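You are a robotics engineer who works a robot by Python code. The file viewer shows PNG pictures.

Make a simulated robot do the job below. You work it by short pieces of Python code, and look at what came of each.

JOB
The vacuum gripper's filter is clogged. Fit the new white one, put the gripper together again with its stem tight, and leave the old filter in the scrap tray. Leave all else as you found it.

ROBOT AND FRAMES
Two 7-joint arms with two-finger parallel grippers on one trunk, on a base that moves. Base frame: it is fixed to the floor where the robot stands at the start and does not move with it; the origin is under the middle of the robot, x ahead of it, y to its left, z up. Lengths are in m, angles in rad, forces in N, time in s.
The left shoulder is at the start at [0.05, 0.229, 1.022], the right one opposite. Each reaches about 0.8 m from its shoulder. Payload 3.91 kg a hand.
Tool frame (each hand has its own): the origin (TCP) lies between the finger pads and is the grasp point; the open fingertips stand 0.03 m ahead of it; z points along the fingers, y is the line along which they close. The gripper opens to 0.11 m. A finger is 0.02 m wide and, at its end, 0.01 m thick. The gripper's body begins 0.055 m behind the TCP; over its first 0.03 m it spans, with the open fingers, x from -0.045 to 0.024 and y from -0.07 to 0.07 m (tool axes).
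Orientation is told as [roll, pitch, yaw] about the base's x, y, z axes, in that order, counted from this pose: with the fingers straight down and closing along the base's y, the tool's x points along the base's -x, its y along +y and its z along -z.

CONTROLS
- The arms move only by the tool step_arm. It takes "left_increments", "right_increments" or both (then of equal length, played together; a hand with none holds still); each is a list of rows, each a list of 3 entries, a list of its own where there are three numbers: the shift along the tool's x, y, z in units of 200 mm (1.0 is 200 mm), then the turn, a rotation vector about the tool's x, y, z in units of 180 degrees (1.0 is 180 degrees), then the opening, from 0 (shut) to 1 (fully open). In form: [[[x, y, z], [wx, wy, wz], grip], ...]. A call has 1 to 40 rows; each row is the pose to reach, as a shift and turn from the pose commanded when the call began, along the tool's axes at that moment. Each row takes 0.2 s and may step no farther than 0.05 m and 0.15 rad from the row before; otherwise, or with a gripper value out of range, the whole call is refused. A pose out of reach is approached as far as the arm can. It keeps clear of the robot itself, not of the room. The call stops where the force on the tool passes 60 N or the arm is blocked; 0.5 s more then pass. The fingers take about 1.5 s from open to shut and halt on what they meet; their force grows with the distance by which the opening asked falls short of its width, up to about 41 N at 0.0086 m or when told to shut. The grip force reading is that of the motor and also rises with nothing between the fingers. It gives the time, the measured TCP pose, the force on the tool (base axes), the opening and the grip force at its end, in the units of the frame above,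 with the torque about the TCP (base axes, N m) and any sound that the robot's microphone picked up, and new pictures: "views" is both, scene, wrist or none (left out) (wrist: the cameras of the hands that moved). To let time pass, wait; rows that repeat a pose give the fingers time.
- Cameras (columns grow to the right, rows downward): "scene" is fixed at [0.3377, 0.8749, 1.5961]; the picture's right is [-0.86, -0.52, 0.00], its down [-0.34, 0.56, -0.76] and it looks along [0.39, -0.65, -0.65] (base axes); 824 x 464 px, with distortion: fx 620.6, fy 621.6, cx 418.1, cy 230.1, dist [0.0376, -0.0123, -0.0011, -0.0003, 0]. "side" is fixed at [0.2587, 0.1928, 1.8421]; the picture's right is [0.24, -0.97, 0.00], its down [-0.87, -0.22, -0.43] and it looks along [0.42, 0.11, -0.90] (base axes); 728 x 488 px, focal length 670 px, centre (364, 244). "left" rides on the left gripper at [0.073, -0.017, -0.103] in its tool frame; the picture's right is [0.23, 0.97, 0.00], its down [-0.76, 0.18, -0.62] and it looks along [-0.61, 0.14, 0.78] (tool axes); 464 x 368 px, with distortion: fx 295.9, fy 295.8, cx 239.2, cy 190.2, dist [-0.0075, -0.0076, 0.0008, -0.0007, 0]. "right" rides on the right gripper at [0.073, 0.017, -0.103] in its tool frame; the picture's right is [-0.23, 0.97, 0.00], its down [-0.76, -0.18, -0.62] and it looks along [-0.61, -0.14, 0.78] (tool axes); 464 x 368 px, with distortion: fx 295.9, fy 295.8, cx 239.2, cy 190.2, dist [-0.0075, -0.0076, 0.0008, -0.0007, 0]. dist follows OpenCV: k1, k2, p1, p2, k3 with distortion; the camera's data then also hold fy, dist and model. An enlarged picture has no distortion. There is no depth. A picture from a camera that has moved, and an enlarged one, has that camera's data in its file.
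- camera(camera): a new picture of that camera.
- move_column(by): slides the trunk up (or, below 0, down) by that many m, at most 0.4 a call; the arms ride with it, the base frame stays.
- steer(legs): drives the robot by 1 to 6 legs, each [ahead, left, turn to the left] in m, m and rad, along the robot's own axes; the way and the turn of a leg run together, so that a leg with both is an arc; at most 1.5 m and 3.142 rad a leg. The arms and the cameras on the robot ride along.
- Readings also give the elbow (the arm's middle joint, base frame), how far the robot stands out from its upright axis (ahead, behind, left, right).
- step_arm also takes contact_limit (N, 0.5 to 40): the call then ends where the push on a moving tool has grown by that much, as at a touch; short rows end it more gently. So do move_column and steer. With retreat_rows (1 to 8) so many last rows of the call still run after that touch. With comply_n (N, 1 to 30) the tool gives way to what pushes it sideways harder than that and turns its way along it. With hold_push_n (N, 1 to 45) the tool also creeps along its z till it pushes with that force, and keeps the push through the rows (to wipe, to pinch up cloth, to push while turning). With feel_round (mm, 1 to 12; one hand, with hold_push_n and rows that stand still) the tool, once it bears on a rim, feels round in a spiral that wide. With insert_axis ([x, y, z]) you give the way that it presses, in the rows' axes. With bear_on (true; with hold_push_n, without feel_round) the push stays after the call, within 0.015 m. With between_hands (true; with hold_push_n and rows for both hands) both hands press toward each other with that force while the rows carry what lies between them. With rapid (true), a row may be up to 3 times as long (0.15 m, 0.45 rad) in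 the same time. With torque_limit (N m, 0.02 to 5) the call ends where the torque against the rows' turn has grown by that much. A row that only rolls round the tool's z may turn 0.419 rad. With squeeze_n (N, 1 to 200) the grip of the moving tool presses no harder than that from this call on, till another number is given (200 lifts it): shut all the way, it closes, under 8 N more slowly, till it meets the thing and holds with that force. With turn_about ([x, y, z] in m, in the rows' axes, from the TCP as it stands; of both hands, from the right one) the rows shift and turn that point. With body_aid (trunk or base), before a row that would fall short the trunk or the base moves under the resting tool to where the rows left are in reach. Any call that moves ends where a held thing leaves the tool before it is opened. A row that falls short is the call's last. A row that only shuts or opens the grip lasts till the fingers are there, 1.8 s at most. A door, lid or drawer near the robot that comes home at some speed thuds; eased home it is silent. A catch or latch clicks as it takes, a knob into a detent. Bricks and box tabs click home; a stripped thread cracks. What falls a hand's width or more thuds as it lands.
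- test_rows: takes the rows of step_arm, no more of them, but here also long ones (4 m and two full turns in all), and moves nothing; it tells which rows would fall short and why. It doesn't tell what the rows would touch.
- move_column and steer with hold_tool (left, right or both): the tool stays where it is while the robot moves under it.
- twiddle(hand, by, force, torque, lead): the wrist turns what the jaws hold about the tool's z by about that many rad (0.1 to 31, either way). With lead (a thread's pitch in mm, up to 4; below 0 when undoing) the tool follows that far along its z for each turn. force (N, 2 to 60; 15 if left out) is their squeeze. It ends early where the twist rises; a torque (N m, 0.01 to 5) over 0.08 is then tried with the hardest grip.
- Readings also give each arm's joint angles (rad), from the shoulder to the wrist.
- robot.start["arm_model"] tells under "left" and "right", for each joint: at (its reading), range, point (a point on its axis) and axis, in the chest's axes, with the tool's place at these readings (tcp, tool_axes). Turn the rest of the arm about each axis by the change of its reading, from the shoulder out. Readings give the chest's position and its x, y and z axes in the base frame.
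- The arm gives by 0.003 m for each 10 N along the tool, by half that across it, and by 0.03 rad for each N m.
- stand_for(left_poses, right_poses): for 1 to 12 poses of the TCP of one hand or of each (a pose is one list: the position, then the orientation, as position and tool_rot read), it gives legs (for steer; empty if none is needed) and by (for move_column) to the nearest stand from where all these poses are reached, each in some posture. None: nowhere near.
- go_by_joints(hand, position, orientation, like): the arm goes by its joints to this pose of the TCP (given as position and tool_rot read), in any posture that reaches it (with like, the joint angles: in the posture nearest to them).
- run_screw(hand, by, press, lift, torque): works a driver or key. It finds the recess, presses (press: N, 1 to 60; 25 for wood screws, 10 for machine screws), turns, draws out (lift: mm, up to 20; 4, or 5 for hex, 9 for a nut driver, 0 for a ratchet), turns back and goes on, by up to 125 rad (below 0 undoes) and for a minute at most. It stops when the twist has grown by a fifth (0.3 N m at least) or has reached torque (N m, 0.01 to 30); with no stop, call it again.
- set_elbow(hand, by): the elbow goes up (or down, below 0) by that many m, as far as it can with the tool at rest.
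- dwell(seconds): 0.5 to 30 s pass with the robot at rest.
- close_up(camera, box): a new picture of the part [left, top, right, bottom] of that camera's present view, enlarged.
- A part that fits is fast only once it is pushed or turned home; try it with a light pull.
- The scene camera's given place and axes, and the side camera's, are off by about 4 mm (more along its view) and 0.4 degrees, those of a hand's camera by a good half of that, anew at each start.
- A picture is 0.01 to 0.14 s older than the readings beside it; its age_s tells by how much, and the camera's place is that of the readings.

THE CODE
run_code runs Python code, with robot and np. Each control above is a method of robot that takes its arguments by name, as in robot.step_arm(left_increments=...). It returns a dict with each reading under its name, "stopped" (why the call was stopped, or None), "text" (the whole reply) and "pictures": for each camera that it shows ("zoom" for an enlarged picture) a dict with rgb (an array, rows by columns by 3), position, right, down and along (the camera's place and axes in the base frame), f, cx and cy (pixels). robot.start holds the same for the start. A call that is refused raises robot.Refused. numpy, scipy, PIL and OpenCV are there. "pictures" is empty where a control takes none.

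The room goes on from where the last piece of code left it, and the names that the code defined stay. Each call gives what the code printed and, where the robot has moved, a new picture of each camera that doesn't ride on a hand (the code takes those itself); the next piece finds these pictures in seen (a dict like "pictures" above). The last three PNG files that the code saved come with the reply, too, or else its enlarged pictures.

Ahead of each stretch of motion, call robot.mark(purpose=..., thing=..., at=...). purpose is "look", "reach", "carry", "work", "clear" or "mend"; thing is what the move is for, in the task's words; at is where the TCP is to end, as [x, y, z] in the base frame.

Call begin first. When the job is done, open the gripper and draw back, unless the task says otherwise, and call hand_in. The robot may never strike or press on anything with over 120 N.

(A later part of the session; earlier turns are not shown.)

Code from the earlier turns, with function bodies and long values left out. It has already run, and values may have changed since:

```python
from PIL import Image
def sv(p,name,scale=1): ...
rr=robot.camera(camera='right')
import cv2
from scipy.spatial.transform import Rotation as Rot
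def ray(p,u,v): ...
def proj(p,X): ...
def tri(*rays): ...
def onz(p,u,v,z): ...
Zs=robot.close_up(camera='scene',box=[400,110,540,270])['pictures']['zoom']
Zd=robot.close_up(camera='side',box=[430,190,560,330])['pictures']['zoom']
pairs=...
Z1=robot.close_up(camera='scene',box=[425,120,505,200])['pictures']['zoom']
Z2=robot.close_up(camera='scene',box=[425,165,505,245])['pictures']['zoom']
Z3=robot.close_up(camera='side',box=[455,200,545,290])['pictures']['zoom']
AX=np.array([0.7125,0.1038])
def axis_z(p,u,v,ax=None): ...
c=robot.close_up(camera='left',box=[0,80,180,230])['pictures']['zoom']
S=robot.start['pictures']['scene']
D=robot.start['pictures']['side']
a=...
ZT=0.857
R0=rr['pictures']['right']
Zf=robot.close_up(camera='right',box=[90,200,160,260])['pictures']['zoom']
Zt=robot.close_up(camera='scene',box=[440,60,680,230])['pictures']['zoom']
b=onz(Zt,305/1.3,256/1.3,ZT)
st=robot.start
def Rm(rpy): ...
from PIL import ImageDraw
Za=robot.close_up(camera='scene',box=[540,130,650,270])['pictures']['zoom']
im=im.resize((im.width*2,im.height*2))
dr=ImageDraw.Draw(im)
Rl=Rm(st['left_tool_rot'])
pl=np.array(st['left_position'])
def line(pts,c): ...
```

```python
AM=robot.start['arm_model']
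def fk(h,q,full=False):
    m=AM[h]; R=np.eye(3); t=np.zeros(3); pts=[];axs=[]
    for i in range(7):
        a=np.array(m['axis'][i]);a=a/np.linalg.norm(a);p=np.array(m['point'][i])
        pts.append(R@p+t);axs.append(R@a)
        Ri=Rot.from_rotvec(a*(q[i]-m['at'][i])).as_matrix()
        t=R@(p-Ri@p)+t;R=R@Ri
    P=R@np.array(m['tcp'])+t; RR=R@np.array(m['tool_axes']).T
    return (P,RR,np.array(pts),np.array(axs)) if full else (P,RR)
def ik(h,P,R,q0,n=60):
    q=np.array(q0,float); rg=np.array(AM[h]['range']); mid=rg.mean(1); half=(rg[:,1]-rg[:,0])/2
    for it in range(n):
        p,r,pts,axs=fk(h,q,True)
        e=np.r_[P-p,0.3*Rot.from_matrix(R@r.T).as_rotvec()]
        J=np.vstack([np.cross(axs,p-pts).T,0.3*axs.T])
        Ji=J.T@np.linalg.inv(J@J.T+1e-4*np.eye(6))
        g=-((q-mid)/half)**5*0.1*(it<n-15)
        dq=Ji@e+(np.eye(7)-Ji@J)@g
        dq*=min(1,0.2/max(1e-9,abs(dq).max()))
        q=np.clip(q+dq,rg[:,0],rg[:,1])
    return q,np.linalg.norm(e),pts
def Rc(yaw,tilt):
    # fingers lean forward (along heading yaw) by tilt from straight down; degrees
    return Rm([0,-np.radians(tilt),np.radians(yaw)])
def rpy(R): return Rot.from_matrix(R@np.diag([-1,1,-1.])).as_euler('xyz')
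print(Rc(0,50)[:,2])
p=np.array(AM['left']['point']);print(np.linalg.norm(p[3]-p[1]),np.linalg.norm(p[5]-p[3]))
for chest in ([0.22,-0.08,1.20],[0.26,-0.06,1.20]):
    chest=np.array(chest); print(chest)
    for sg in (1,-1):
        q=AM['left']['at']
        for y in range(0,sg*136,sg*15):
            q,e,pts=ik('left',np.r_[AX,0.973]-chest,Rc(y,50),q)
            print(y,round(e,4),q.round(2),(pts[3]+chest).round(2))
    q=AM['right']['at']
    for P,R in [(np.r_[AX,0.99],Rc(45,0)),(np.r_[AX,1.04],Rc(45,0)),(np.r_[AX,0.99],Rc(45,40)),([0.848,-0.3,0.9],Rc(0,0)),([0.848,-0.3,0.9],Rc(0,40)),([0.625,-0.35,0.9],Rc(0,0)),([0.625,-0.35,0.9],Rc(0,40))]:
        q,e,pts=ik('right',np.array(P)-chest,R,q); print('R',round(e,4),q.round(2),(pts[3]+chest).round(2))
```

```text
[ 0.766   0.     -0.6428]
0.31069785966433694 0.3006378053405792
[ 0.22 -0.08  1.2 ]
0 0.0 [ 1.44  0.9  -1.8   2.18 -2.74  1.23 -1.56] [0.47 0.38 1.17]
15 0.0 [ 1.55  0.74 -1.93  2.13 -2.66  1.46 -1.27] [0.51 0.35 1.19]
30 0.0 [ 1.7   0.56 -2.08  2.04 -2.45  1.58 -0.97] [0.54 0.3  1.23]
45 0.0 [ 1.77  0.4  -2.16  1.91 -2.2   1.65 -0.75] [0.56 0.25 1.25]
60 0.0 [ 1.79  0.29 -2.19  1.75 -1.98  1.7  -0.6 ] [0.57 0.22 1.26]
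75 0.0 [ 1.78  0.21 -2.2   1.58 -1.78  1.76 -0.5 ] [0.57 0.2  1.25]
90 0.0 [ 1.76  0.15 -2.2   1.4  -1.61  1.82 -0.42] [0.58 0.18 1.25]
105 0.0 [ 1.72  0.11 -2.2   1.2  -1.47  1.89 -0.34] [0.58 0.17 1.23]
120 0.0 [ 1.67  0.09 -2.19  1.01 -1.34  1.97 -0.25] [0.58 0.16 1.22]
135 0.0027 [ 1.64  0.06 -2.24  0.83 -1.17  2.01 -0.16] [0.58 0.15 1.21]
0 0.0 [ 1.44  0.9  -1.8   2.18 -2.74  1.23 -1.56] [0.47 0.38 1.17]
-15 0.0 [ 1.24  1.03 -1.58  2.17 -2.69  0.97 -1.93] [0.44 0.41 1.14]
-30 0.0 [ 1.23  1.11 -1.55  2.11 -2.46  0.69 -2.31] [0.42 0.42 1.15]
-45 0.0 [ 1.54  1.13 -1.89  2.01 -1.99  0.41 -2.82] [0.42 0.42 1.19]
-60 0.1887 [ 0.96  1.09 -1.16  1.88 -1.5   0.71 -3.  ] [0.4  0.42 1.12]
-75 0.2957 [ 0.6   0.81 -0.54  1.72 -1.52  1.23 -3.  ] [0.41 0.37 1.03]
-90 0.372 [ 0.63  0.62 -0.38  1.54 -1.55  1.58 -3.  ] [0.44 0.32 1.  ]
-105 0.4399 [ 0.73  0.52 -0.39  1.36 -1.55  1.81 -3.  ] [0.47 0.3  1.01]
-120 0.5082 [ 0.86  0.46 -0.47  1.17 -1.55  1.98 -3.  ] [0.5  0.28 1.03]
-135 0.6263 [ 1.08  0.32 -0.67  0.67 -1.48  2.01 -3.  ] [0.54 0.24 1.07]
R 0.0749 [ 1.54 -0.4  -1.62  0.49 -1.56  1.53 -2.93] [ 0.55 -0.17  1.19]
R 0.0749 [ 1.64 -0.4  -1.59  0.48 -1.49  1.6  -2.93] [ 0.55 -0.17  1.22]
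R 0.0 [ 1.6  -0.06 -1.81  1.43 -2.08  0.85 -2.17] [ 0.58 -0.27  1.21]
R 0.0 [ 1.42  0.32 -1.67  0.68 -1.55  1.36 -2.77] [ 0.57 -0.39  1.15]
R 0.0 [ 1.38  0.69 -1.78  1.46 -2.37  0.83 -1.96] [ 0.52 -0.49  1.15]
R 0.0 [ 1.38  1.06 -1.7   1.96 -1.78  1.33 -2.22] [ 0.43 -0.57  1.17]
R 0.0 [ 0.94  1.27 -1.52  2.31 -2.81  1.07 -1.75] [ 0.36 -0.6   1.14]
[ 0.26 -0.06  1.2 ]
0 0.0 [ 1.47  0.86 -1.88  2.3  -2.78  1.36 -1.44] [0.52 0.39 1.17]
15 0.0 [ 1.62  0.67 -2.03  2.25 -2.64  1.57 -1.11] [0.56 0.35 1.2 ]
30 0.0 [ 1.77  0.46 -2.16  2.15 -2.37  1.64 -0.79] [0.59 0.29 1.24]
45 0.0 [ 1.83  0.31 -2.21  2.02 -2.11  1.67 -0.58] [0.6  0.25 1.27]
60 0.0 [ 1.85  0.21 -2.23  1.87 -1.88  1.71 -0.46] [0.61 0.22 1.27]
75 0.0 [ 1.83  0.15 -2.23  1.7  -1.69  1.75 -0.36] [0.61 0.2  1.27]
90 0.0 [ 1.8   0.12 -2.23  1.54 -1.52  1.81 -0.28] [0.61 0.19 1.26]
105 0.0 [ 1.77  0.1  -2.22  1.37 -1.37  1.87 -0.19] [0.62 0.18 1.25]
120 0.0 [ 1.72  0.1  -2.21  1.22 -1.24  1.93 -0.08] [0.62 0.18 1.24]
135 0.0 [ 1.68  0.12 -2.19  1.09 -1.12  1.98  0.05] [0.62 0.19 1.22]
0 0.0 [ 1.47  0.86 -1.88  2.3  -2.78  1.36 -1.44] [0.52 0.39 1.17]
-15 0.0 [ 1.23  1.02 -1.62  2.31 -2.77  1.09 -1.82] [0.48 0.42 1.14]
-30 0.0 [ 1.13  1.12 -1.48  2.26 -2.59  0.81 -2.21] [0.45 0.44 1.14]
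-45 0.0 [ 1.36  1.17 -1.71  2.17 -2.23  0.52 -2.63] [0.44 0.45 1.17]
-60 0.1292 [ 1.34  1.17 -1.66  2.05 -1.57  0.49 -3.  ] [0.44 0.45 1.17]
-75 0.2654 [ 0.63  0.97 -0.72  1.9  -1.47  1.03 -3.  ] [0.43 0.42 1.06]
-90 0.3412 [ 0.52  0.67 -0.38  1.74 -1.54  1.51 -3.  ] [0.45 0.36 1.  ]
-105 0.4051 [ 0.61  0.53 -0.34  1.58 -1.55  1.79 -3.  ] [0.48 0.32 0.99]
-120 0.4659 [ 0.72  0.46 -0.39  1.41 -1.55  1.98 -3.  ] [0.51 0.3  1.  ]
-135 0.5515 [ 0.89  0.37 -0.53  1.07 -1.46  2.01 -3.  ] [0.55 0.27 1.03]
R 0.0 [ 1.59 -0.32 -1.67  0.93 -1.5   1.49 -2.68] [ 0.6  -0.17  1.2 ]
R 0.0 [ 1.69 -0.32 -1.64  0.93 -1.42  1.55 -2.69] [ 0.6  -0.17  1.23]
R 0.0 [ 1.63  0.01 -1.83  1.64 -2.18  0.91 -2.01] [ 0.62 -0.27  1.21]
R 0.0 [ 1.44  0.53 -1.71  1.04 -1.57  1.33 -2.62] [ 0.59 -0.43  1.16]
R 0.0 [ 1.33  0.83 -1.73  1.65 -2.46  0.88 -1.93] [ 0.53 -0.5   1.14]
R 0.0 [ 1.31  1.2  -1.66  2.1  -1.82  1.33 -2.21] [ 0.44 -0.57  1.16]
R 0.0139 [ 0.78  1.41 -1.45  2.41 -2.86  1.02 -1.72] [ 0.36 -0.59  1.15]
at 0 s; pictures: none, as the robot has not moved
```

```python
def pose(P,R): return [float(x) for x in np.r_[P,rpy(R)]]
LP=[pose(np.r_[AX,0.973],Rc(y,50)) for y in (-30,0,30,60,90,120)]+[pose(np.r_[AX,1.04],Rc(y,50)) for y in (0,60,120)]
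RP=[pose(np.r_[AX,0.99],Rc(60,0)),pose(np.r_[AX,1.05],Rc(60,0)),pose([0.848,-0.3,0.9],Rc(20,0)),pose([0.625,-0.35,0.9],Rc(20,0))]
r=robot.stand_for(left_poses=LP,right_poses=RP); print(r['text'])
for chest,hd in (([0.26,-0.05,1.22],0.1),([0.28,-0.04,1.22],0.0)):
    chest=np.array(chest); H=Rot.from_euler('z',hd).as_matrix(); print(chest,hd)
    q=AM['left']['at']
    for y in [0,-30,-40,0,30,60,90,120,140]:
        q,e,pts=ik('left',H.T@(np.r_[AX,0.973]-chest),H.T@Rc(y,50),q)
        print(y,round(e,4),q.round(2),(H@pts[3]+chest).round(2))
    q=AM['right']['at']
    for p_ in RP:
        q,e,pts=ik('right',H.T@(np.array(p_[:3])-chest),H.T@Rm(p_[3:]),q); print('R',round(e,4),q.round(2),(H@pts[3]+chest).round(2))
z=robot.close_up(camera='scene',box=[480,230,824,464])['pictures']['zoom']; sv(z,'a.png',1.3)
print(onz(S,577,350,0))
```

```text
legs: [[0.375, 0.075, 0.0]]
by: 0.2
[ 0.26 -0.05  1.22] 0.1
0 0.0 [ 1.47  0.67 -1.93  2.18 -2.8   1.31 -1.4 ] [0.52 0.39 1.19]
-30 0.0 [ 1.22  0.94 -1.62  2.15 -2.63  0.77 -2.17] [0.45 0.44 1.15]
-40 0.0 [ 1.29  0.97 -1.68  2.1  -2.42  0.59 -2.44] [0.44 0.44 1.16]
0 0.0 [ 1.32  0.71 -1.76  2.18 -2.83  1.35 -1.53] [0.51 0.39 1.15]
30 0.0 [ 1.68  0.32 -2.12  2.02 -2.41  1.62 -0.84] [0.58 0.29 1.24]
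60 0.0 [ 1.76  0.07 -2.19  1.73 -1.93  1.7  -0.51] [0.59 0.22 1.27]
90 0.0 [ 1.71 -0.03 -2.19  1.37 -1.58  1.82 -0.34] [0.6  0.19 1.25]
120 0.0 [ 1.62 -0.07 -2.17  1.01 -1.32  1.96 -0.17] [0.6  0.17 1.22]
140 0.003 [ 1.58 -0.09 -2.2   0.8  -1.11  2.01 -0.02] [0.6  0.17 1.21]
R 0.0 [ 1.56 -0.13 -1.7   1.13 -1.52  1.45 -2.83] [ 0.63 -0.18  1.21]
R 0.0 [ 1.68 -0.12 -1.65  1.14 -1.44  1.53 -2.83] [ 0.63 -0.18  1.25]
R 0.0 [ 1.38  0.71 -1.68  1.16 -1.61  1.3  -2.93] [ 0.59 -0.44  1.17]
R 0.0 [ 1.19  1.37 -1.63  2.14 -1.87  1.26 -2.57] [ 0.44 -0.56  1.19]
[ 0.28 -0.04  1.22] 0.0
0 0.0 [ 1.47  0.76 -1.98  2.32 -2.84  1.43 -1.31] [0.57 0.39 1.19]
-30 0.0 [ 1.11  1.07 -1.56  2.3  -2.75  0.86 -2.07] [0.48 0.45 1.15]
-40 0.0 [ 1.07  1.12 -1.49  2.25 -2.54  0.68 -2.38] [0.46 0.46 1.15]
0 0.0033 [ 1.34  0.79 -1.84  2.32 -2.86  1.46 -1.41] [0.55 0.4  1.16]
30 0.0 [ 1.72  0.37 -2.18  2.15 -2.37  1.69 -0.69] [0.62 0.29 1.25]
60 0.0 [ 1.8   0.14 -2.23  1.87 -1.86  1.72 -0.37] [0.63 0.22 1.28]
90 0.0 [ 1.76  0.07 -2.22  1.55 -1.51  1.81 -0.19] [0.64 0.19 1.27]
120 0.0 [ 1.68  0.07 -2.2   1.26 -1.23  1.91  0.01] [0.64 0.2  1.24]
140 0.0 [ 1.63  0.11 -2.15  1.11 -1.07  1.95  0.18] [0.64 0.21 1.23]
R 0.0 [ 1.56 -0.22 -1.7   1.14 -1.53  1.45 -2.84] [ 0.63 -0.18  1.21]
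R 0.0 [ 1.68 -0.21 -1.65  1.14 -1.43  1.53 -2.84] [ 0.63 -0.18  1.25]
R 0.0 [ 1.39  0.61 -1.7   1.14 -1.61  1.3  -2.95] [ 0.59 -0.43  1.17]
R 0.0 [ 1.25  1.28 -1.67  2.12 -1.88  1.27 -2.6 ] [ 0.43 -0.56  1.18]
[ 0.5521 -0.4694  0.    ]
at 0 s; pictures: scene, side, a.png
```

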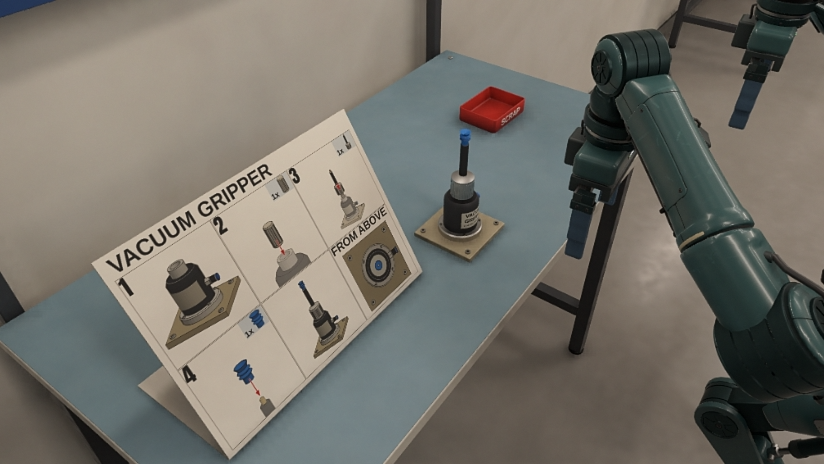

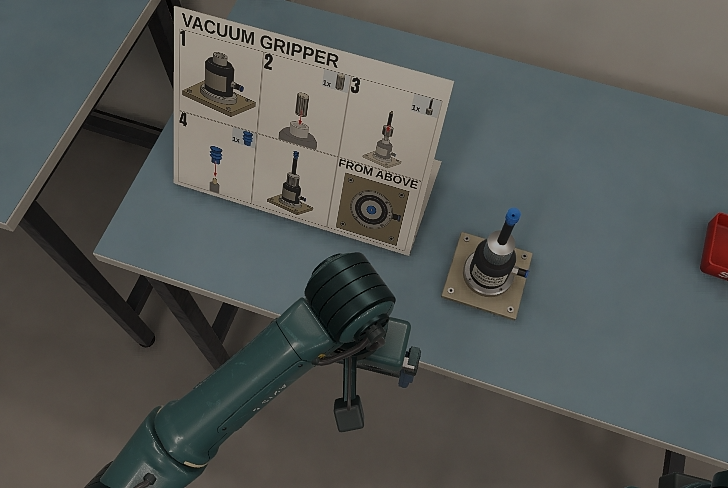

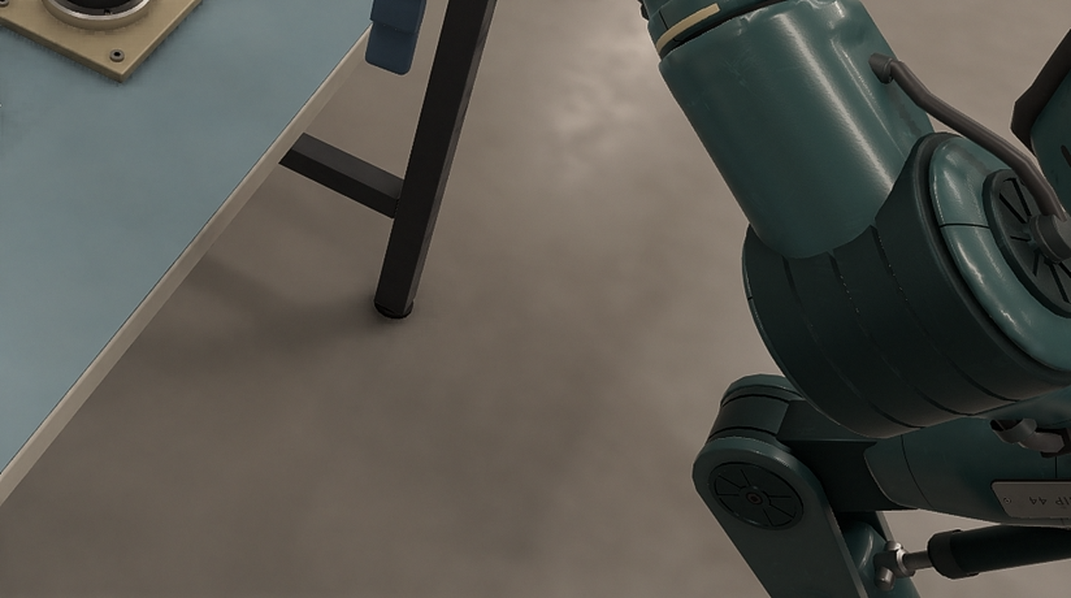

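```python
def sf(L=None,R=None):
    kw={}
    if L: kw['left_poses']=L
    if R: kw['right_poses']=R
    return robot.stand_for(**kw)['text'].replace('\n',' ')
print('L all',sf(L=LP))
print('L to 105',sf(L=[pose(np.r_[AX,0.973],Rc(y,50)) for y in (-30,0,30,60,90,105)]))
for y in (0,20,40,60):
    print('R neck',y,sf(R=[pose(np.r_[AX,0.99],Rc(y,0)),pose(np.r_[AX,1.04],Rc(y,0))]))
RP=[pose(np.r_[AX,0.99],Rc(10,0)),pose(np.r_[AX,1.04],Rc(10,0)),pose([0.848,-0.3,0.9],Rc(0,0)),pose([0.625,-0.35,0.9],Rc(0,0))]
print('R all',sf(R=RP))
print('both',sf(L=LP,R=RP))
print('both105',sf(L=[pose(np.r_[AX,0.973],Rc(y,50)) for y in (-30,0,30,60,90,105)],R=RP))
o,d=ray(S,722,424); print('knee',[ (o+d*(y-o[1])/d[1]) for y in (0.05,0.1)])
```

```text
L all legs: [[0.3, -0.075, 0.0]] by: 0.0
L to 105 legs: [[0.225, -0.15, 0.0]] by: 0.0
R neck 0 legs: [[0.225, 0.15, 0.0]] by: 0.1
R neck 20 legs: [[0.225, 0.15, 0.0]] by: 0.1
R neck 40 legs: [[0.225, 0.15, 0.0]] by: 0.1
R neck 60 legs: [[0.225, 0.15, 0.0]] by: 0.1
R all legs: [[0.375, 0.0, 0.0]] by: 0.0
both legs: [[0.375, 0.075, 0.0]] by: 0.2
both105 legs: [[0.375, 0.075, 0.0]] by: 0.2
knee [array([0.1914, 0.05  , 0.5879]), array([0.2003, 0.1   , 0.649 ])]
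at 0 s; pictures: scene, side
```

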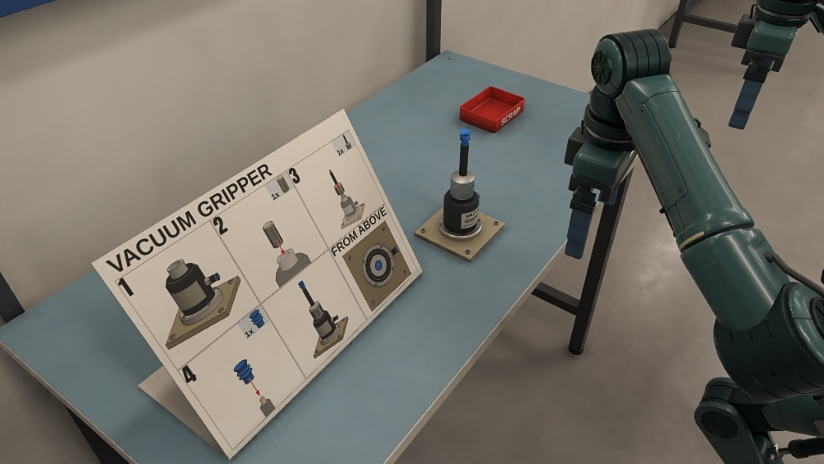

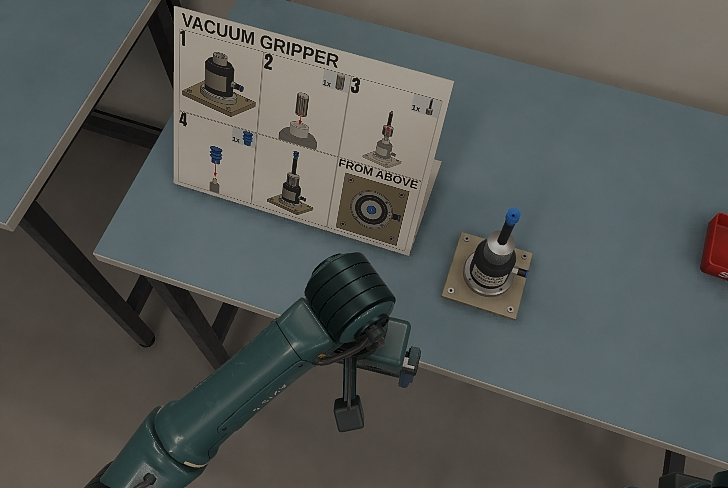

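```python
ST=dict(robot.start)
CMD={h:(np.array(ST[h+'_position']),Rm(ST[h+'_tool_rot'])) for h in ('left','right')}
GR={'left':1.0,'right':1.0}
def rows_of(h,poses):
    P0,R0=CMD[h]; out=[]
    for P,R,g in poses:
        out.append([(R0.T@(np.array(P)-P0)/0.2).tolist(),(Rot.from_matrix(R0.T@R).as_rotvec()/np.pi).tolist(),float(g)])
    return out
def test(h,poses): return robot.test_rows(**{h+'_increments':rows_of(h,poses)})
def virt(poses,chest,hd):
    H=Rot.from_euler('z',hd).as_matrix()
    return [(H.T@(np.array(P)-chest)+np.array([0,0,1.022]),H.T@R,1.0) for P,R in poses]
for chest,hd in (([0.27,-0.04,1.20],0.1),([0.30,-0.02,1.20],0.1)):
    chest=np.array(chest); print(chest,hd)
    L=[([0.65,0.14,1.03],Rc(-25,45))]+[(np.r_[AX,0.973],Rc(y,50)) for y in (-30,-15,0,15,30,45,60,75,90,105,120,90,60,30,0,-30)]
    r=test('left',virt(L,chest,hd)); print(r['text'],r.keys())
    Rr=[(np.r_[AX,1.06],Rc(10,0)),(np.r_[AX,0.99],Rc(10,0)),(np.r_[AX,1.04],Rc(10,0)),([0.848,-0.3,0.98],Rc(0,0)),([0.848,-0.3,0.9],Rc(0,0)),([0.625,-0.35,0.98],Rc(0,0)),([0.625,-0.35,0.9],Rc(0,0)),(np.r_[AX,1.04],Rc(10,0))]
    print(test('right',virt(Rr,chest,hd))['text'])
```

```text
[ 0.27 -0.04  1.2 ] 0.1
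every row is in reach dict_keys(['stopped', 'text', 'every row is in reach', 'pictures'])
every row is in reach
[ 0.3  -0.02  1.2 ] 0.1
left hand would fall short: row 1 (row 1: joint 4 at its end (1 is at the shoulder); short by 0.044 m and 0.14 rad; another posture of the arm reaches the last pose; with body_aid the robot looks for a place from which the rows are in reach) dict_keys(['stopped', 'text', 'left hand would fall short', 'pictures'])
every row is in reach
at 0 s; pictures: scene, side
```

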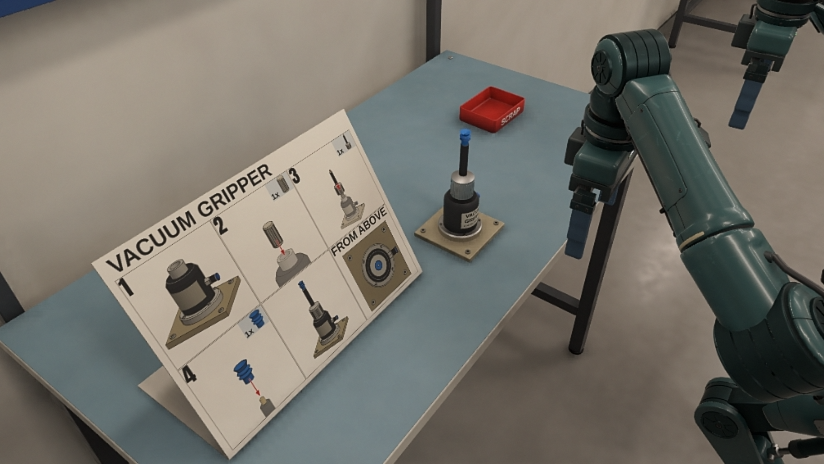

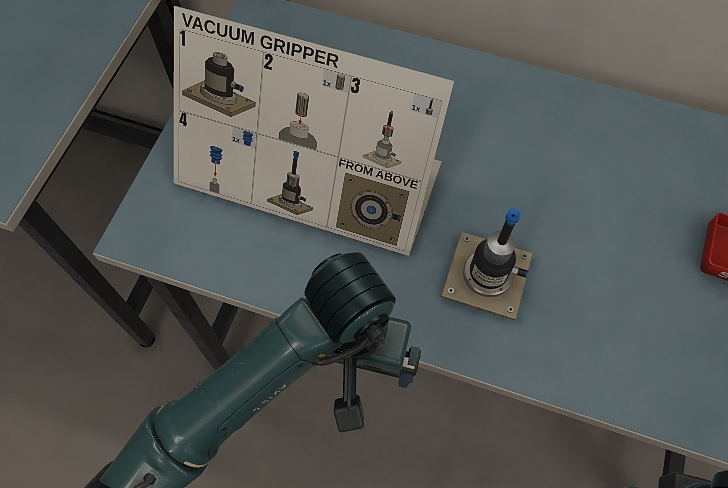

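```python
def upd(r):
    ST.update({k:v for k,v in r.items() if k!='pictures'}); return r
def sync(h): CMD[h]=(np.array(ST[h+'_position']),Rm(ST[h+'_tool_rot']))
robot.mark(purpose='reach',thing="vacuum gripper's stem",at=[0.682,0.268,1.307])
r=upd(robot.move_column(by=0.19)); print(r['stopped'],r['chest position'],r['left_position'])
r=upd(robot.steer(legs=[[0.259,-0.056,0.13]])); print(r['text'])
sync('left');sync('right')
```

```text
None [0.001, 0.0, 1.2117] [0.458, 0.2507, 1.3065]
time_s: 5.3
left_position: [0.6806, 0.2722, 1.308]
left_tool_rot: [0.0, 0.002, 0.138]
left_ft_force: [0.8, -1.0, 0.2]
left_ft_torque: [0.0, -0.03, 0.0]
left_width: 0.1099
left_grip_force: 0.0
left_joint angles: [2.227, 0.714, -1.644, 1.367, -1.133, 2.011, -2.407]
left_elbow: [0.448, 0.4072, 1.3615]
right_position: [0.6127, -0.0516, 1.355]
right_tool_rot: [0.001, 0.0, 0.135]
right_ft_force: [-1.2, -0.1, 0.1]
right_ft_torque: [0.0, 0.0, 0.01]
right_width: 0.1099
right_grip_force: 0.1
right_joint angles: [2.267, 0.351, -1.363, 1.48, -0.895, 2.012, -1.782]
right_elbow: [0.5761, -0.3136, 1.4038]
trunk travel left (down, up): [-0.432, 0.071]
robot x, y, heading: [0.2612, -0.0383, 0.138]
stands out: [0.506, 0.295, 0.481, 0.383]
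chest position: [0.2608, -0.0392, 1.212]
chest axes: [[0.9907, 0.1359, 0.0004], [-0.1359, 0.9907, 0.0], [-0.0004, 0.0, 1.0]]
at 5 s; pictures: scene, side
```

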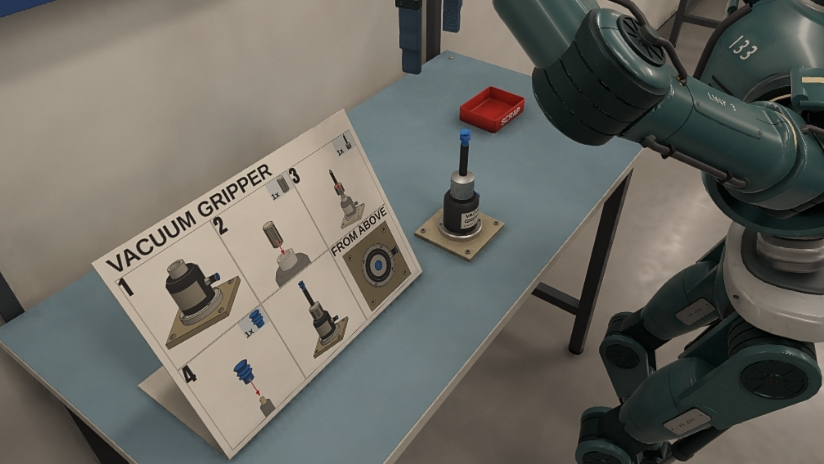

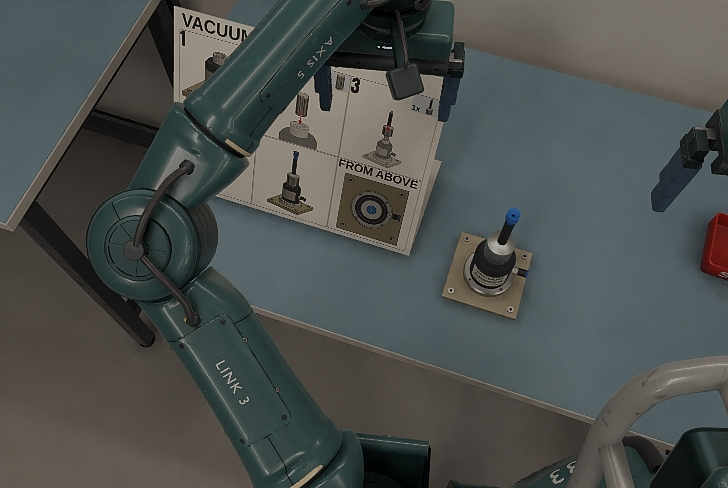

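```python
from scipy.interpolate import CubicSpline, PchipInterpolator
from scipy.spatial.transform import Slerp
LOG=[]
def prof(n,ramp=3):
    v=np.minimum(1,np.minimum(np.arange(1,n+1),np.arange(n,0,-1))/(ramp+0.0)); return np.cumsum(v)/v.sum()
def path(h,wps,ds=0.035,da=0.12,ramp=3,nmin=2):
    W=[(CMD[h][0],CMD[h][1],GR[h])]+[(np.array(P,float),R,g) for P,R,g in wps]
    L=[max(np.linalg.norm(b[0]-a[0])/ds,Rot.from_matrix(a[1].T@b[1]).magnitude()/da,1e-3) for a,b in zip(W,W[1:])]
    s=np.r_[0,np.cumsum(L)]
    sp=PchipInterpolator(s,np.array([w[0] for w in W])); sl=Slerp(s,Rot.from_matrix([w[1] for w in W]))
    n=max(nmin,int(np.ceil(s[-1]))+ramp-1)
    while True:
        u=np.clip(prof(n,ramp)*s[-1],0,s[-1]); P=sp(np.r_[0,u])
        if np.linalg.norm(np.diff(P,axis=0),axis=1).max()<0.048: break
        n+=1
    return [(sp(x),sl(x).as_matrix(),float(np.interp(x,s,[w[2] for w in W]))) for x in u]
def rep(h,r):
    P=np.array(r[h+'_position']);R=Rm(r[h+'_tool_rot'])
    print('t',r['time_s'],'stop',r['stopped'],'| P',P,'dP mm',((P-CMD[h][0])*1000).round(1),'dR',Rot.from_matrix(R@CMD[h][1].T).as_rotvec().round(3),'| F',r[h+'_ft_force'],'T',r[h+'_ft_torque'],'w',r[h+'_width'],'gf',r[h+'_grip_force'])
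    ex=[l for l in r['text'].split('\n') if l.split(':')[0] not in robot.start]
    if ex: print('   ',ex)
def run(h,poses,**kw):
    r=upd(robot.step_arm(**{h+'_increments':rows_of(h,poses)},**kw))
    GR[h]=poses[-1][2]
    if r['stopped'] or any(k in kw for k in ('hold_push_n','comply_n')): sync(h)
    else: CMD[h]=(np.array(poses[-1][0]),poses[-1][1])
    LOG.append((h,CMD[h],{k:v for k,v in r.items() if k!='pictures'})); rep(h,r); return r
def hand_pts(g):
    w=g*0.055; pts=[]
    for s in (1,-1):
        for z in np.linspace(-.055,.03,18):
            for x in (-.01,0,.01):
                for y in (w,w+(.01 if z>.01 else .016)): pts.append([x,s*y,z])
    for x in np.linspace(-.045,.024,10):
        for y in np.linspace(-.07,.07,21):
            for z in (-.055,-.07,-.085,-.11): pts.append([x,y,z])
    return np.array(pts)
def clear_stem(poses):
    out=[]
    for P,R,g in poses:
        X=P+hand_pts(g)@R.T; rr_=np.linalg.norm(X[:,:2]-AX,axis=1)
        out.append(min(np.hypot(np.maximum(rr_-rad,0),np.maximum(X[:,2]-top,0)).min() for rad,top in ((.009,1.067),(.0202,.981),(.031,.942))))
    return np.array(out)
G=np.r_[AX,0.974]; R1=Rc(-30,50)
pp=path('left',[(G-0.11*R1[:,2]+[0,0.01,0.03],Rc(-25,40),0.7),(G-0.055*R1[:,2],R1,0.6)])
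print(len(pp),clear_stem(pp).min(),test('left',pp)['text'])
if clear_stem(pp).min()>0.01 and 'every' in test('left',pp)['text']:
    robot.mark(purpose='reach',thing="stem's knurled nut",at=G.tolist())
    r=run('left',pp,views='wrist'); print(r['left_joint angles'],r['left_elbow'],r['chest position'])
    L1=r['pictures']['left']; sv(L1,'a.png',2.5)
```

```text
12 0.02011524217972198 every row is in reach
t 8.3 stop None | P [0.6754 0.1237 1.0095] dP mm [-0.6 -1.2  0.1] dR [0.001 0.001 0.001] | F [0.8, -0.1, -1.1] T [-0.03, -0.02, 0.0] w 0.0676 gf 0.0
    ["left joints allow a turn about the tool's z of: [1.571, -6.283]"]
[1.628, 0.962, -1.953, 2.314, -2.595, 0.757, -1.972] [0.4358, 0.4612, 1.2128] [0.2602, -0.0394, 1.2111]
at 8 s; pictures: scene, side, a.png
```

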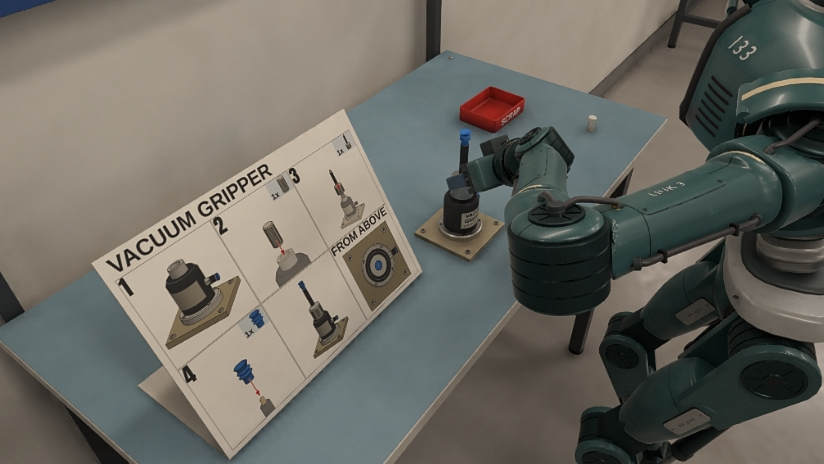

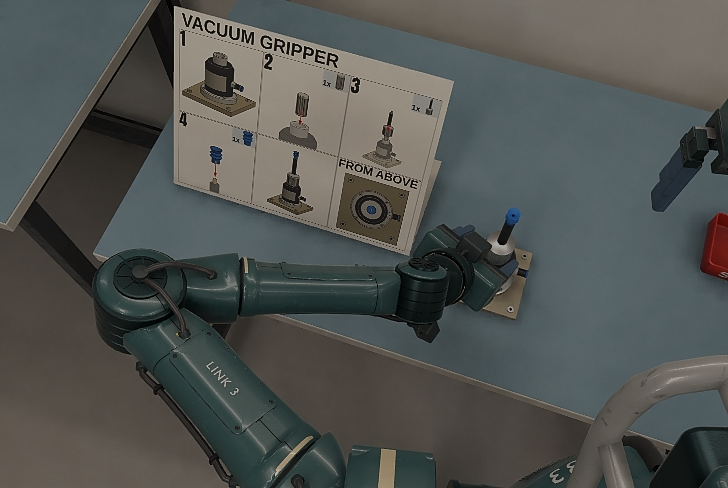

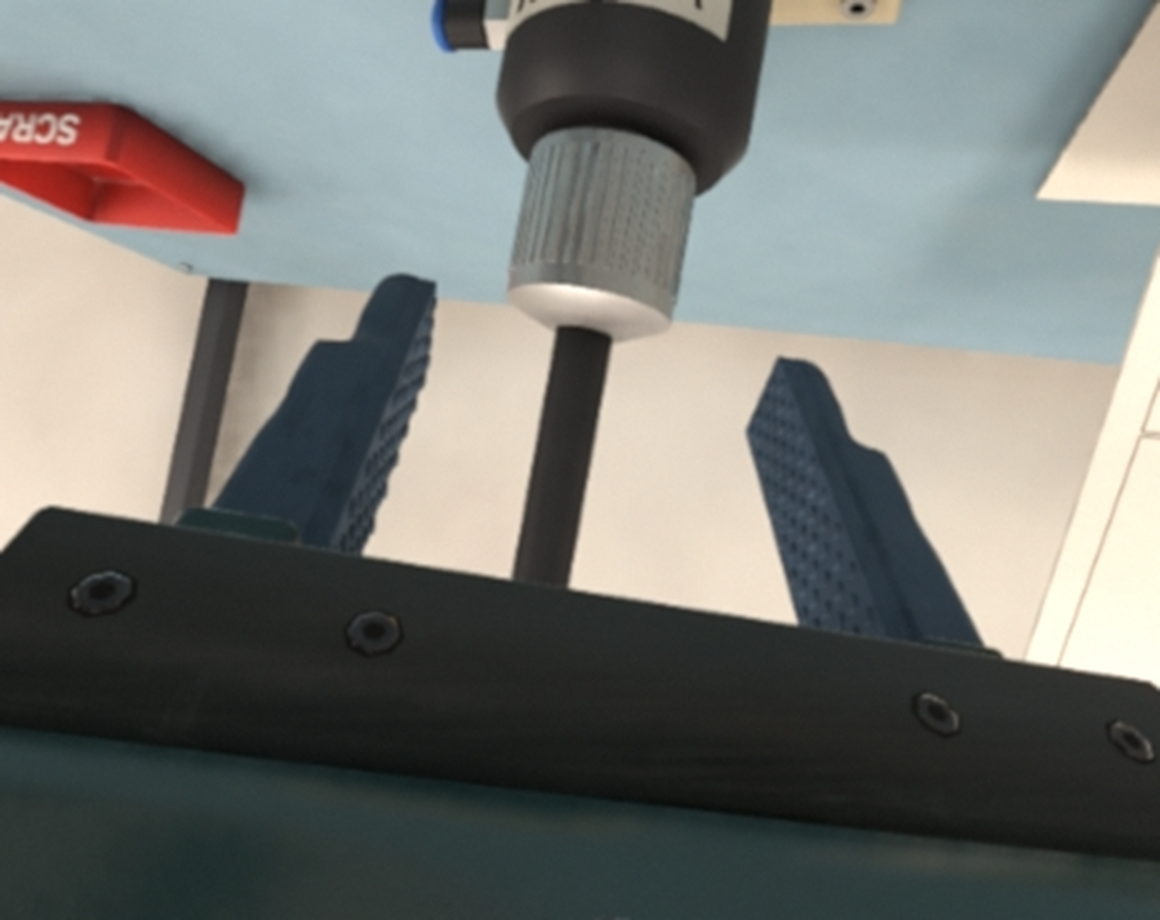

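```python
def circ(c,r,z,n=60):
    t=np.linspace(0,2*np.pi,n); return np.c_[c[0]+r*np.cos(t),c[1]+r*np.sin(t),np.full(n,z)]
def overlay(p,lines,name,sc=2.5):
    im=Image.fromarray(p['rgb']); im=im.resize((int(im.width*sc),int(im.height*sc)),Image.LANCZOS); dr=ImageDraw.Draw(im)
    for X,c in lines: dr.line([tuple(x) for x in sc*proj(p,np.array(X))],fill=c)
    im.save(name)
def finger_lines(h):
    P=np.array(ST[h+'_position']);R=Rm(ST[h+'_tool_rot']);w=ST[h+'_width']/2
    return [(P+np.array([[-.01,s*w,-.03],[-.01,s*w,.03],[.01,s*w,.03],[.01,s*w,-.03]])@R.T,'lime') for s in (1,-1)]+[(P+np.array([[.024,-.055,-.055],[.024,.055,-.055]])@R.T,'lime')]
ZL1=robot.close_up(camera='left',box=[130,30,350,204])['pictures']['zoom']
overlay(ZL1,finger_lines('left')+[(circ(AX,.02,.9793),'red'),(circ(AX,.02,.9443),'red'),(circ(AX,.007,.9837),'red'),(circ(AX,.007,1.01),'red')],'a.png')
ZF=robot.close_up(camera='scene',box=[552,95,632,150])['pictures']['zoom']; sv(ZF,'b.png',1.5)
ZD=robot.close_up(camera='side',box=[440,195,560,315])['pictures']['zoom']
overlay(ZD,finger_lines('left')+[(circ(AX,.02,.9793),'red'),(circ(AX,.0088,1.0665),'red')],'c.png',1.6)
print(ZL1['position'],ZL1['f'])
```

```text
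[0.5565 0.1706 1.0208] 620.6
at 8 s; pictures: a.png, b.png, c.png
```

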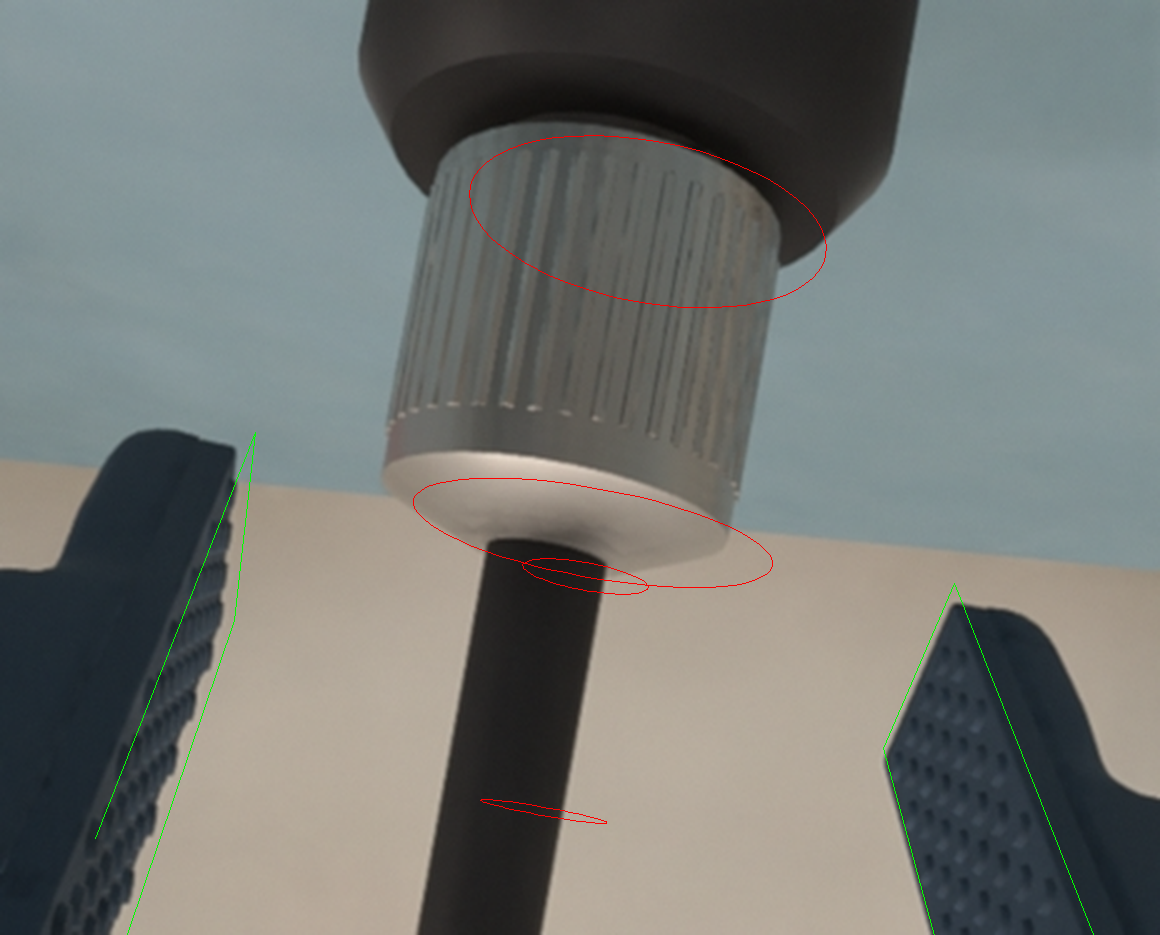

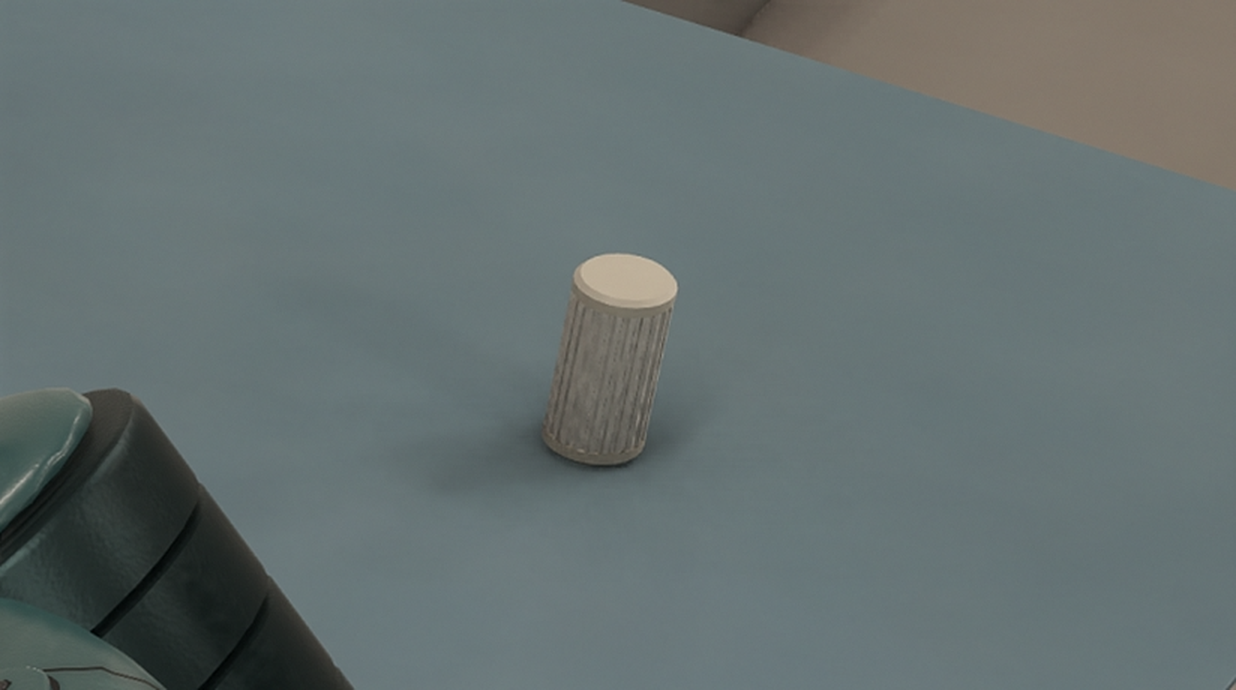

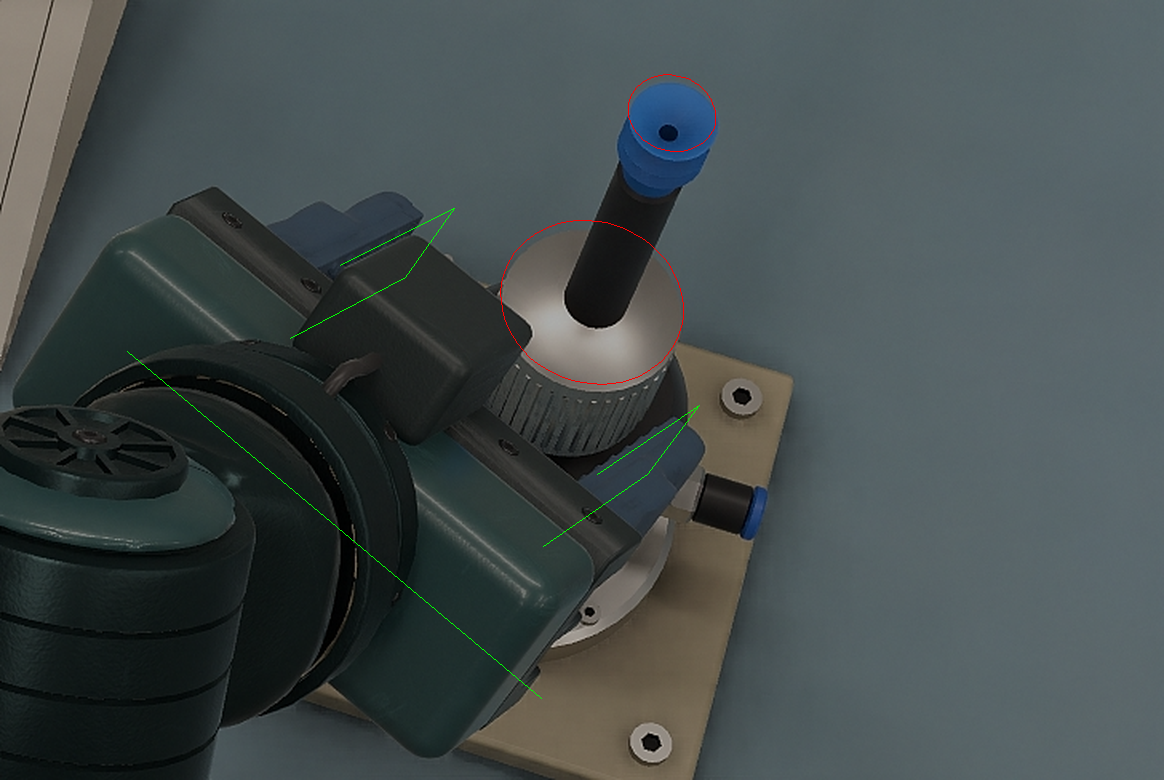

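```python
from scipy.optimize import least_squares
def corr(p,c,Rt=None):
    # c: 3 shift, 3 rot; in base axes (fixed cams) or tool axes (hand cams)
    t,w=np.array(c[:3]),np.array(c[3:6])
    if Rt is not None: t,w=Rt@t,Rt@w
    Rr=Rot.from_rotvec(w).as_matrix(); q=dict(p); q['position']=np.array(p['position'])+t
    for k in ('right','down','along'): q[k]=Rr@np.array(p[k])
    return q
PL1=np.array(ST['left_position']);RL1=Rm(ST['left_tool_rot']);w1=ST['left_width']/2
PL0=np.array(robot.start['left_position']);RL0=Rm(robot.start['left_tool_rot'])
pri={'sc':(np.zeros(6),[.004]*3+[.007]*3),'sd':(np.zeros(6),[.004]*3+[.007]*3),'lc':(np.zeros(6),[.0022]*3+[.004]*3),
 'ax':(AX.copy(),[.02]*2),'z':(np.array([1.0665,.9837,.9793,.9443,.867]),[.02]*5),'r':(np.array([.0088,.007,.0198,.02]),[.002]*4),
 'tip':(np.array([.01,.03,0]),[.001,.001,.0005]),'rail':(np.array([.0235,.055,.055]),[.0005,.002,.0005]),'scr':(np.array([.0235,.046,.025,.063]),[.001,.005,.005,.005]),'pl':(np.array([.0673,np.radians(130)]),[.01,.1])}
def unpack(x,pri):
    d={};i=0
    for k,(v,s) in pri.items(): d[k]=v+x[i:i+len(v)]*np.array(s); i+=len(v)
    return d
def cdist(p,C,uv):
    Q=proj(p,C); out=[]
    for u in np.atleast_2d(uv):
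        i=np.argmin(np.linalg.norm((Q[:-1]+Q[1:])/2-u,axis=1)); t=Q[i+1]-Q[i]; t/=np.linalg.norm(t); e=u-Q[i]; out.append(t[0]*e[1]-t[1]*e[0])
    return np.array(out)
def resA(d):
    out=[]; ax=d['ax'];z=d['z'];r_=d['r'];tx,tz,tw=d['tip'];rx,ry,rz=d['rail'];sx,y1,y2,sz=d['scr']
    def add(p,X,uv,sc,sig): out.extend(((proj(p,np.array(X))*sc-np.array(uv))/sig).ravel())
    def addc(p,rad,zz,uv,sc,sig): out.extend(cdist(p,circ(ax,rad,zz,240),np.array(uv)/sc)*sc/sig)
    scr=[np.r_[ax+d['pl'][0]*np.array([np.cos(d['pl'][1]+k*np.pi/2),np.sin(d['pl'][1]+k*np.pi/2)]),z[4]] for k in range(4)]
    p=corr(Zs,d['sc']); add(p,[scr[0],scr[1],scr[3]],[(405.5,407),(487,324),(276.5,345)],1,1)
    p=corr(Zd,d['sd']); add(p,scr,[(210,350),(418,415),(467,230),(266,169)],1,1)
    p=corr(Z1,d['sc']); add(p,[np.r_[ax,z[0]],np.r_[ax,z[2]]],[(621,101.5),(598.5,487)],1.5,2); addc(p,r_[2],z[2],[(497,482),(700,492),(595,547)],1.5,1.5)
    p=corr(Z2,d['sc']); addc(p,r_[3],z[3],[(590,302)],1.5,1.5)
    p=corr(Z3,d['sd']); add(p,[np.r_[ax,z[0]],np.r_[ax,z[2]]],[(660.5,111.5),(558,349)],1.5,2); addc(p,r_[2],z[2],[(445,338),(671,358),(565,450)],1.5,1.5)
    T=lambda X:PL1+np.array(X)@RL1.T
    p=corr(ZD,d['sd']); add(p,T([[-sx,y1,-sz],[-sx,y2,-sz],[-sx,-y2,-sz],[-sx,-y1,-sz]]),[(231,219),(311,285),(508,447),(591,514)],1.6,1.5)
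    add(p,T([[-rx,ry,-rz],[-rx,-ry,-rz],[-tx,w1+tw,tz],[-tx,-w1-tw,tz]]),[(215,186),(642,541),(424,214),(675,416)],1.6,3)
    p=corr(L1,d['lc'],RL1); add(p,T([[sx,-y1,-sz],[sx,-y2,-sz],[sx,y2,-sz],[sx,y1,-sz]]),[(102,592),(374,633),(936,712),(1135,740)],2.5,2)
    add(p,[scr[3]],[(857,6)],2.5,3)
    p=corr(ZL1,d['lc'],RL1); add(p,T([[tx,-w1-tw,tz],[tx,w1+tw,tz],[-tx,w1+tw,tz]]),[(235,447),(955,603),(883,762)],2.5,3)
    addc(p,r_[2],z[2],[(383,477),(730,537),(560,459),(460,451),(660,486)],2.5,2); addc(p,r_[3],z[3],[(435,178),(781,232),(590,121),(500,128),(700,147)],2.5,2)
    addc(p,r_[1],z[1],[(486,549),(608,566),(545,540)],2.5,2)
    p=corr(Za,d['sc']); add(p,PL0+np.array([[-rx,ry,-rz],[rx,ry,-rz],[0,.065,tz]])@RL0.T,[(649,389),(913,478),(680,836)],2,5)
    return out
n=sum(len(v[0]) for v in pri.values())
sol=least_squares(lambda x:np.r_[resA(unpack(x,pri)),x],np.zeros(n),diff_step=None)
dA=unpack(sol.x,pri); sd_=unpack(np.sqrt(np.diag(np.linalg.inv(sol.jac.T@sol.jac))),{k:(v[0]*0,v[1]) for k,v in pri.items()})
for k in dA: print(k,dA[k],sd_[k])
print(sol.cost,len(sol.fun),sol.fun.round(1))
```

```text
sc [-0.0029 -0.0002 -0.0009 -0.0017  0.0003  0.0034] [0.0016 0.0027 0.0024 0.0021 0.0018 0.0024]
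sd [ 0.003  -0.0025  0.0012 -0.0041  0.0005  0.0013] [0.0025 0.0014 0.0027 0.0015 0.0021 0.0024]
lc [ 0.001   0.0005  0.0009 -0.0005  0.0021  0.0015] [0.0005 0.0003 0.0008 0.0016 0.0028 0.0023]
ax [0.7168 0.0974] [0.0007 0.0004]
z [1.062  0.9791 0.9736 0.9385 0.8622] [0.0007 0.0006 0.0006 0.0007 0.0009]
r [0.0088 0.0072 0.02   0.0201] [0.002  0.0002 0.0001 0.0002]
tip [0.0099 0.0301 0.0008] [0.0002 0.0007 0.0002]
rail [0.0231 0.0552 0.0552] [0.0003 0.0004 0.0005]
scr [0.0239 0.0459 0.0251 0.0641] [0.0004 0.0003 0.0002 0.0008]
pl [0.0679 2.2718] [0.0003 0.0038]
12.866029778244897 121 [ 0.1 -0.7  0.  -0.2  0.1  0.1  0.3  0.   0.1  0.7  0.1  0.2  0.2  0.1
 -0.  -0.1 -0.1  0.  -0.1  0.  -0.2 -0.2 -0.2  0.  -0.3 -1.  -0.5  0.1
  0.2  0.7  0.2  0.3 -0.1 -0.2 -0.3  0.1  0.9 -0.3 -0.4  0.4 -1.1 -0.1
  0.2 -0.5  0.3 -0.4  0.1  0.3 -0.5  0.6  0.4 -0.6  0.1  0.1 -0.3  0.7
  0.5 -0.2 -0.8  0.4  0.3 -0.2  0.6  0.3 -0.7  0.2  0.4 -0.2  0.2 -1.7
  1.7  0.5 -0.6  0.7  0.5  0.4  0.3 -0.1 -0.3 -0.1 -0.7 -0.  -0.2 -0.2
  0.   0.5  0.8 -0.6  0.3 -0.6  0.1  0.2  0.5  0.2  0.4 -0.1  0.5  0.4
  0.2 -0.3 -0.2 -0.2 -0.3 -0.3 -0.2  0.   0.1  0.1  0.1 -0.1  0.1  1.6
 -0.8  0.1  0.4  0.4 -0.   0.   0.2  0.1  0. ]
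at 8 s; pictures: none, as the robot has not moved
```

```python
AX=np.array([0.7171,0.0981]); ZG=0.967
G=np.r_[AX,ZG]
robot.mark(purpose='reach',thing="stem's knurled nut",at=G.tolist())
pp=path('left',[(G,R1,0.052/0.11)],ds=0.015)
r=run('left',pp,views='wrist'); L2=r['pictures']['left']
PL2=np.array(ST['left_position']);RL2=Rm(ST['left_tool_rot'])
ZL2=robot.close_up(camera='left',box=[120,70,340,244])['pictures']['zoom']
def nutlines(ax,dz=0): return [(circ(ax,.02,.9736+dz),'red'),(circ(ax,.0201,.9385+dz),'red'),(circ(ax,.0072,.9791+dz),'red'),(circ(ax,.0088,1.062+dz),'red')]
overlay(corr(ZL2,dA['lc'],RL2),finger_lines('left')+nutlines(PL2[:2]),'a.png')
ZD2=robot.close_up(camera='side',box=[440,195,560,315])['pictures']['zoom']
overlay(corr(ZD2,dA['sd']),finger_lines('left')+nutlines(PL2[:2])+[(PL2+np.array([[-.0239,y,-.0641] for y in (.0459,.0251)])@RL2.T,'yellow'),(PL2+np.array([[-.0239,-y,-.0641] for y in (.0459,.0251)])@RL2.T,'yellow')],'c.png',1.6)
print(test('left',[(G,Rc(y,50),0.3) for y in range(-20,131,10)])['text'])
```

```text
t 10.2 stop None | P [0.7181 0.0979 0.9658] dP mm [ 1.  -0.2 -1.2] dR [-0.002 -0.    -0.001] | F [-0.3, 0.4, -0.1] T [0.01, 0.01, -0.01] w 0.0518 gf 0.2
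    ["left joints allow a turn about the tool's z of: [1.396, -6.109]"]
every row is in reach
at 10 s; pictures: scene, side, a.png, c.png
```

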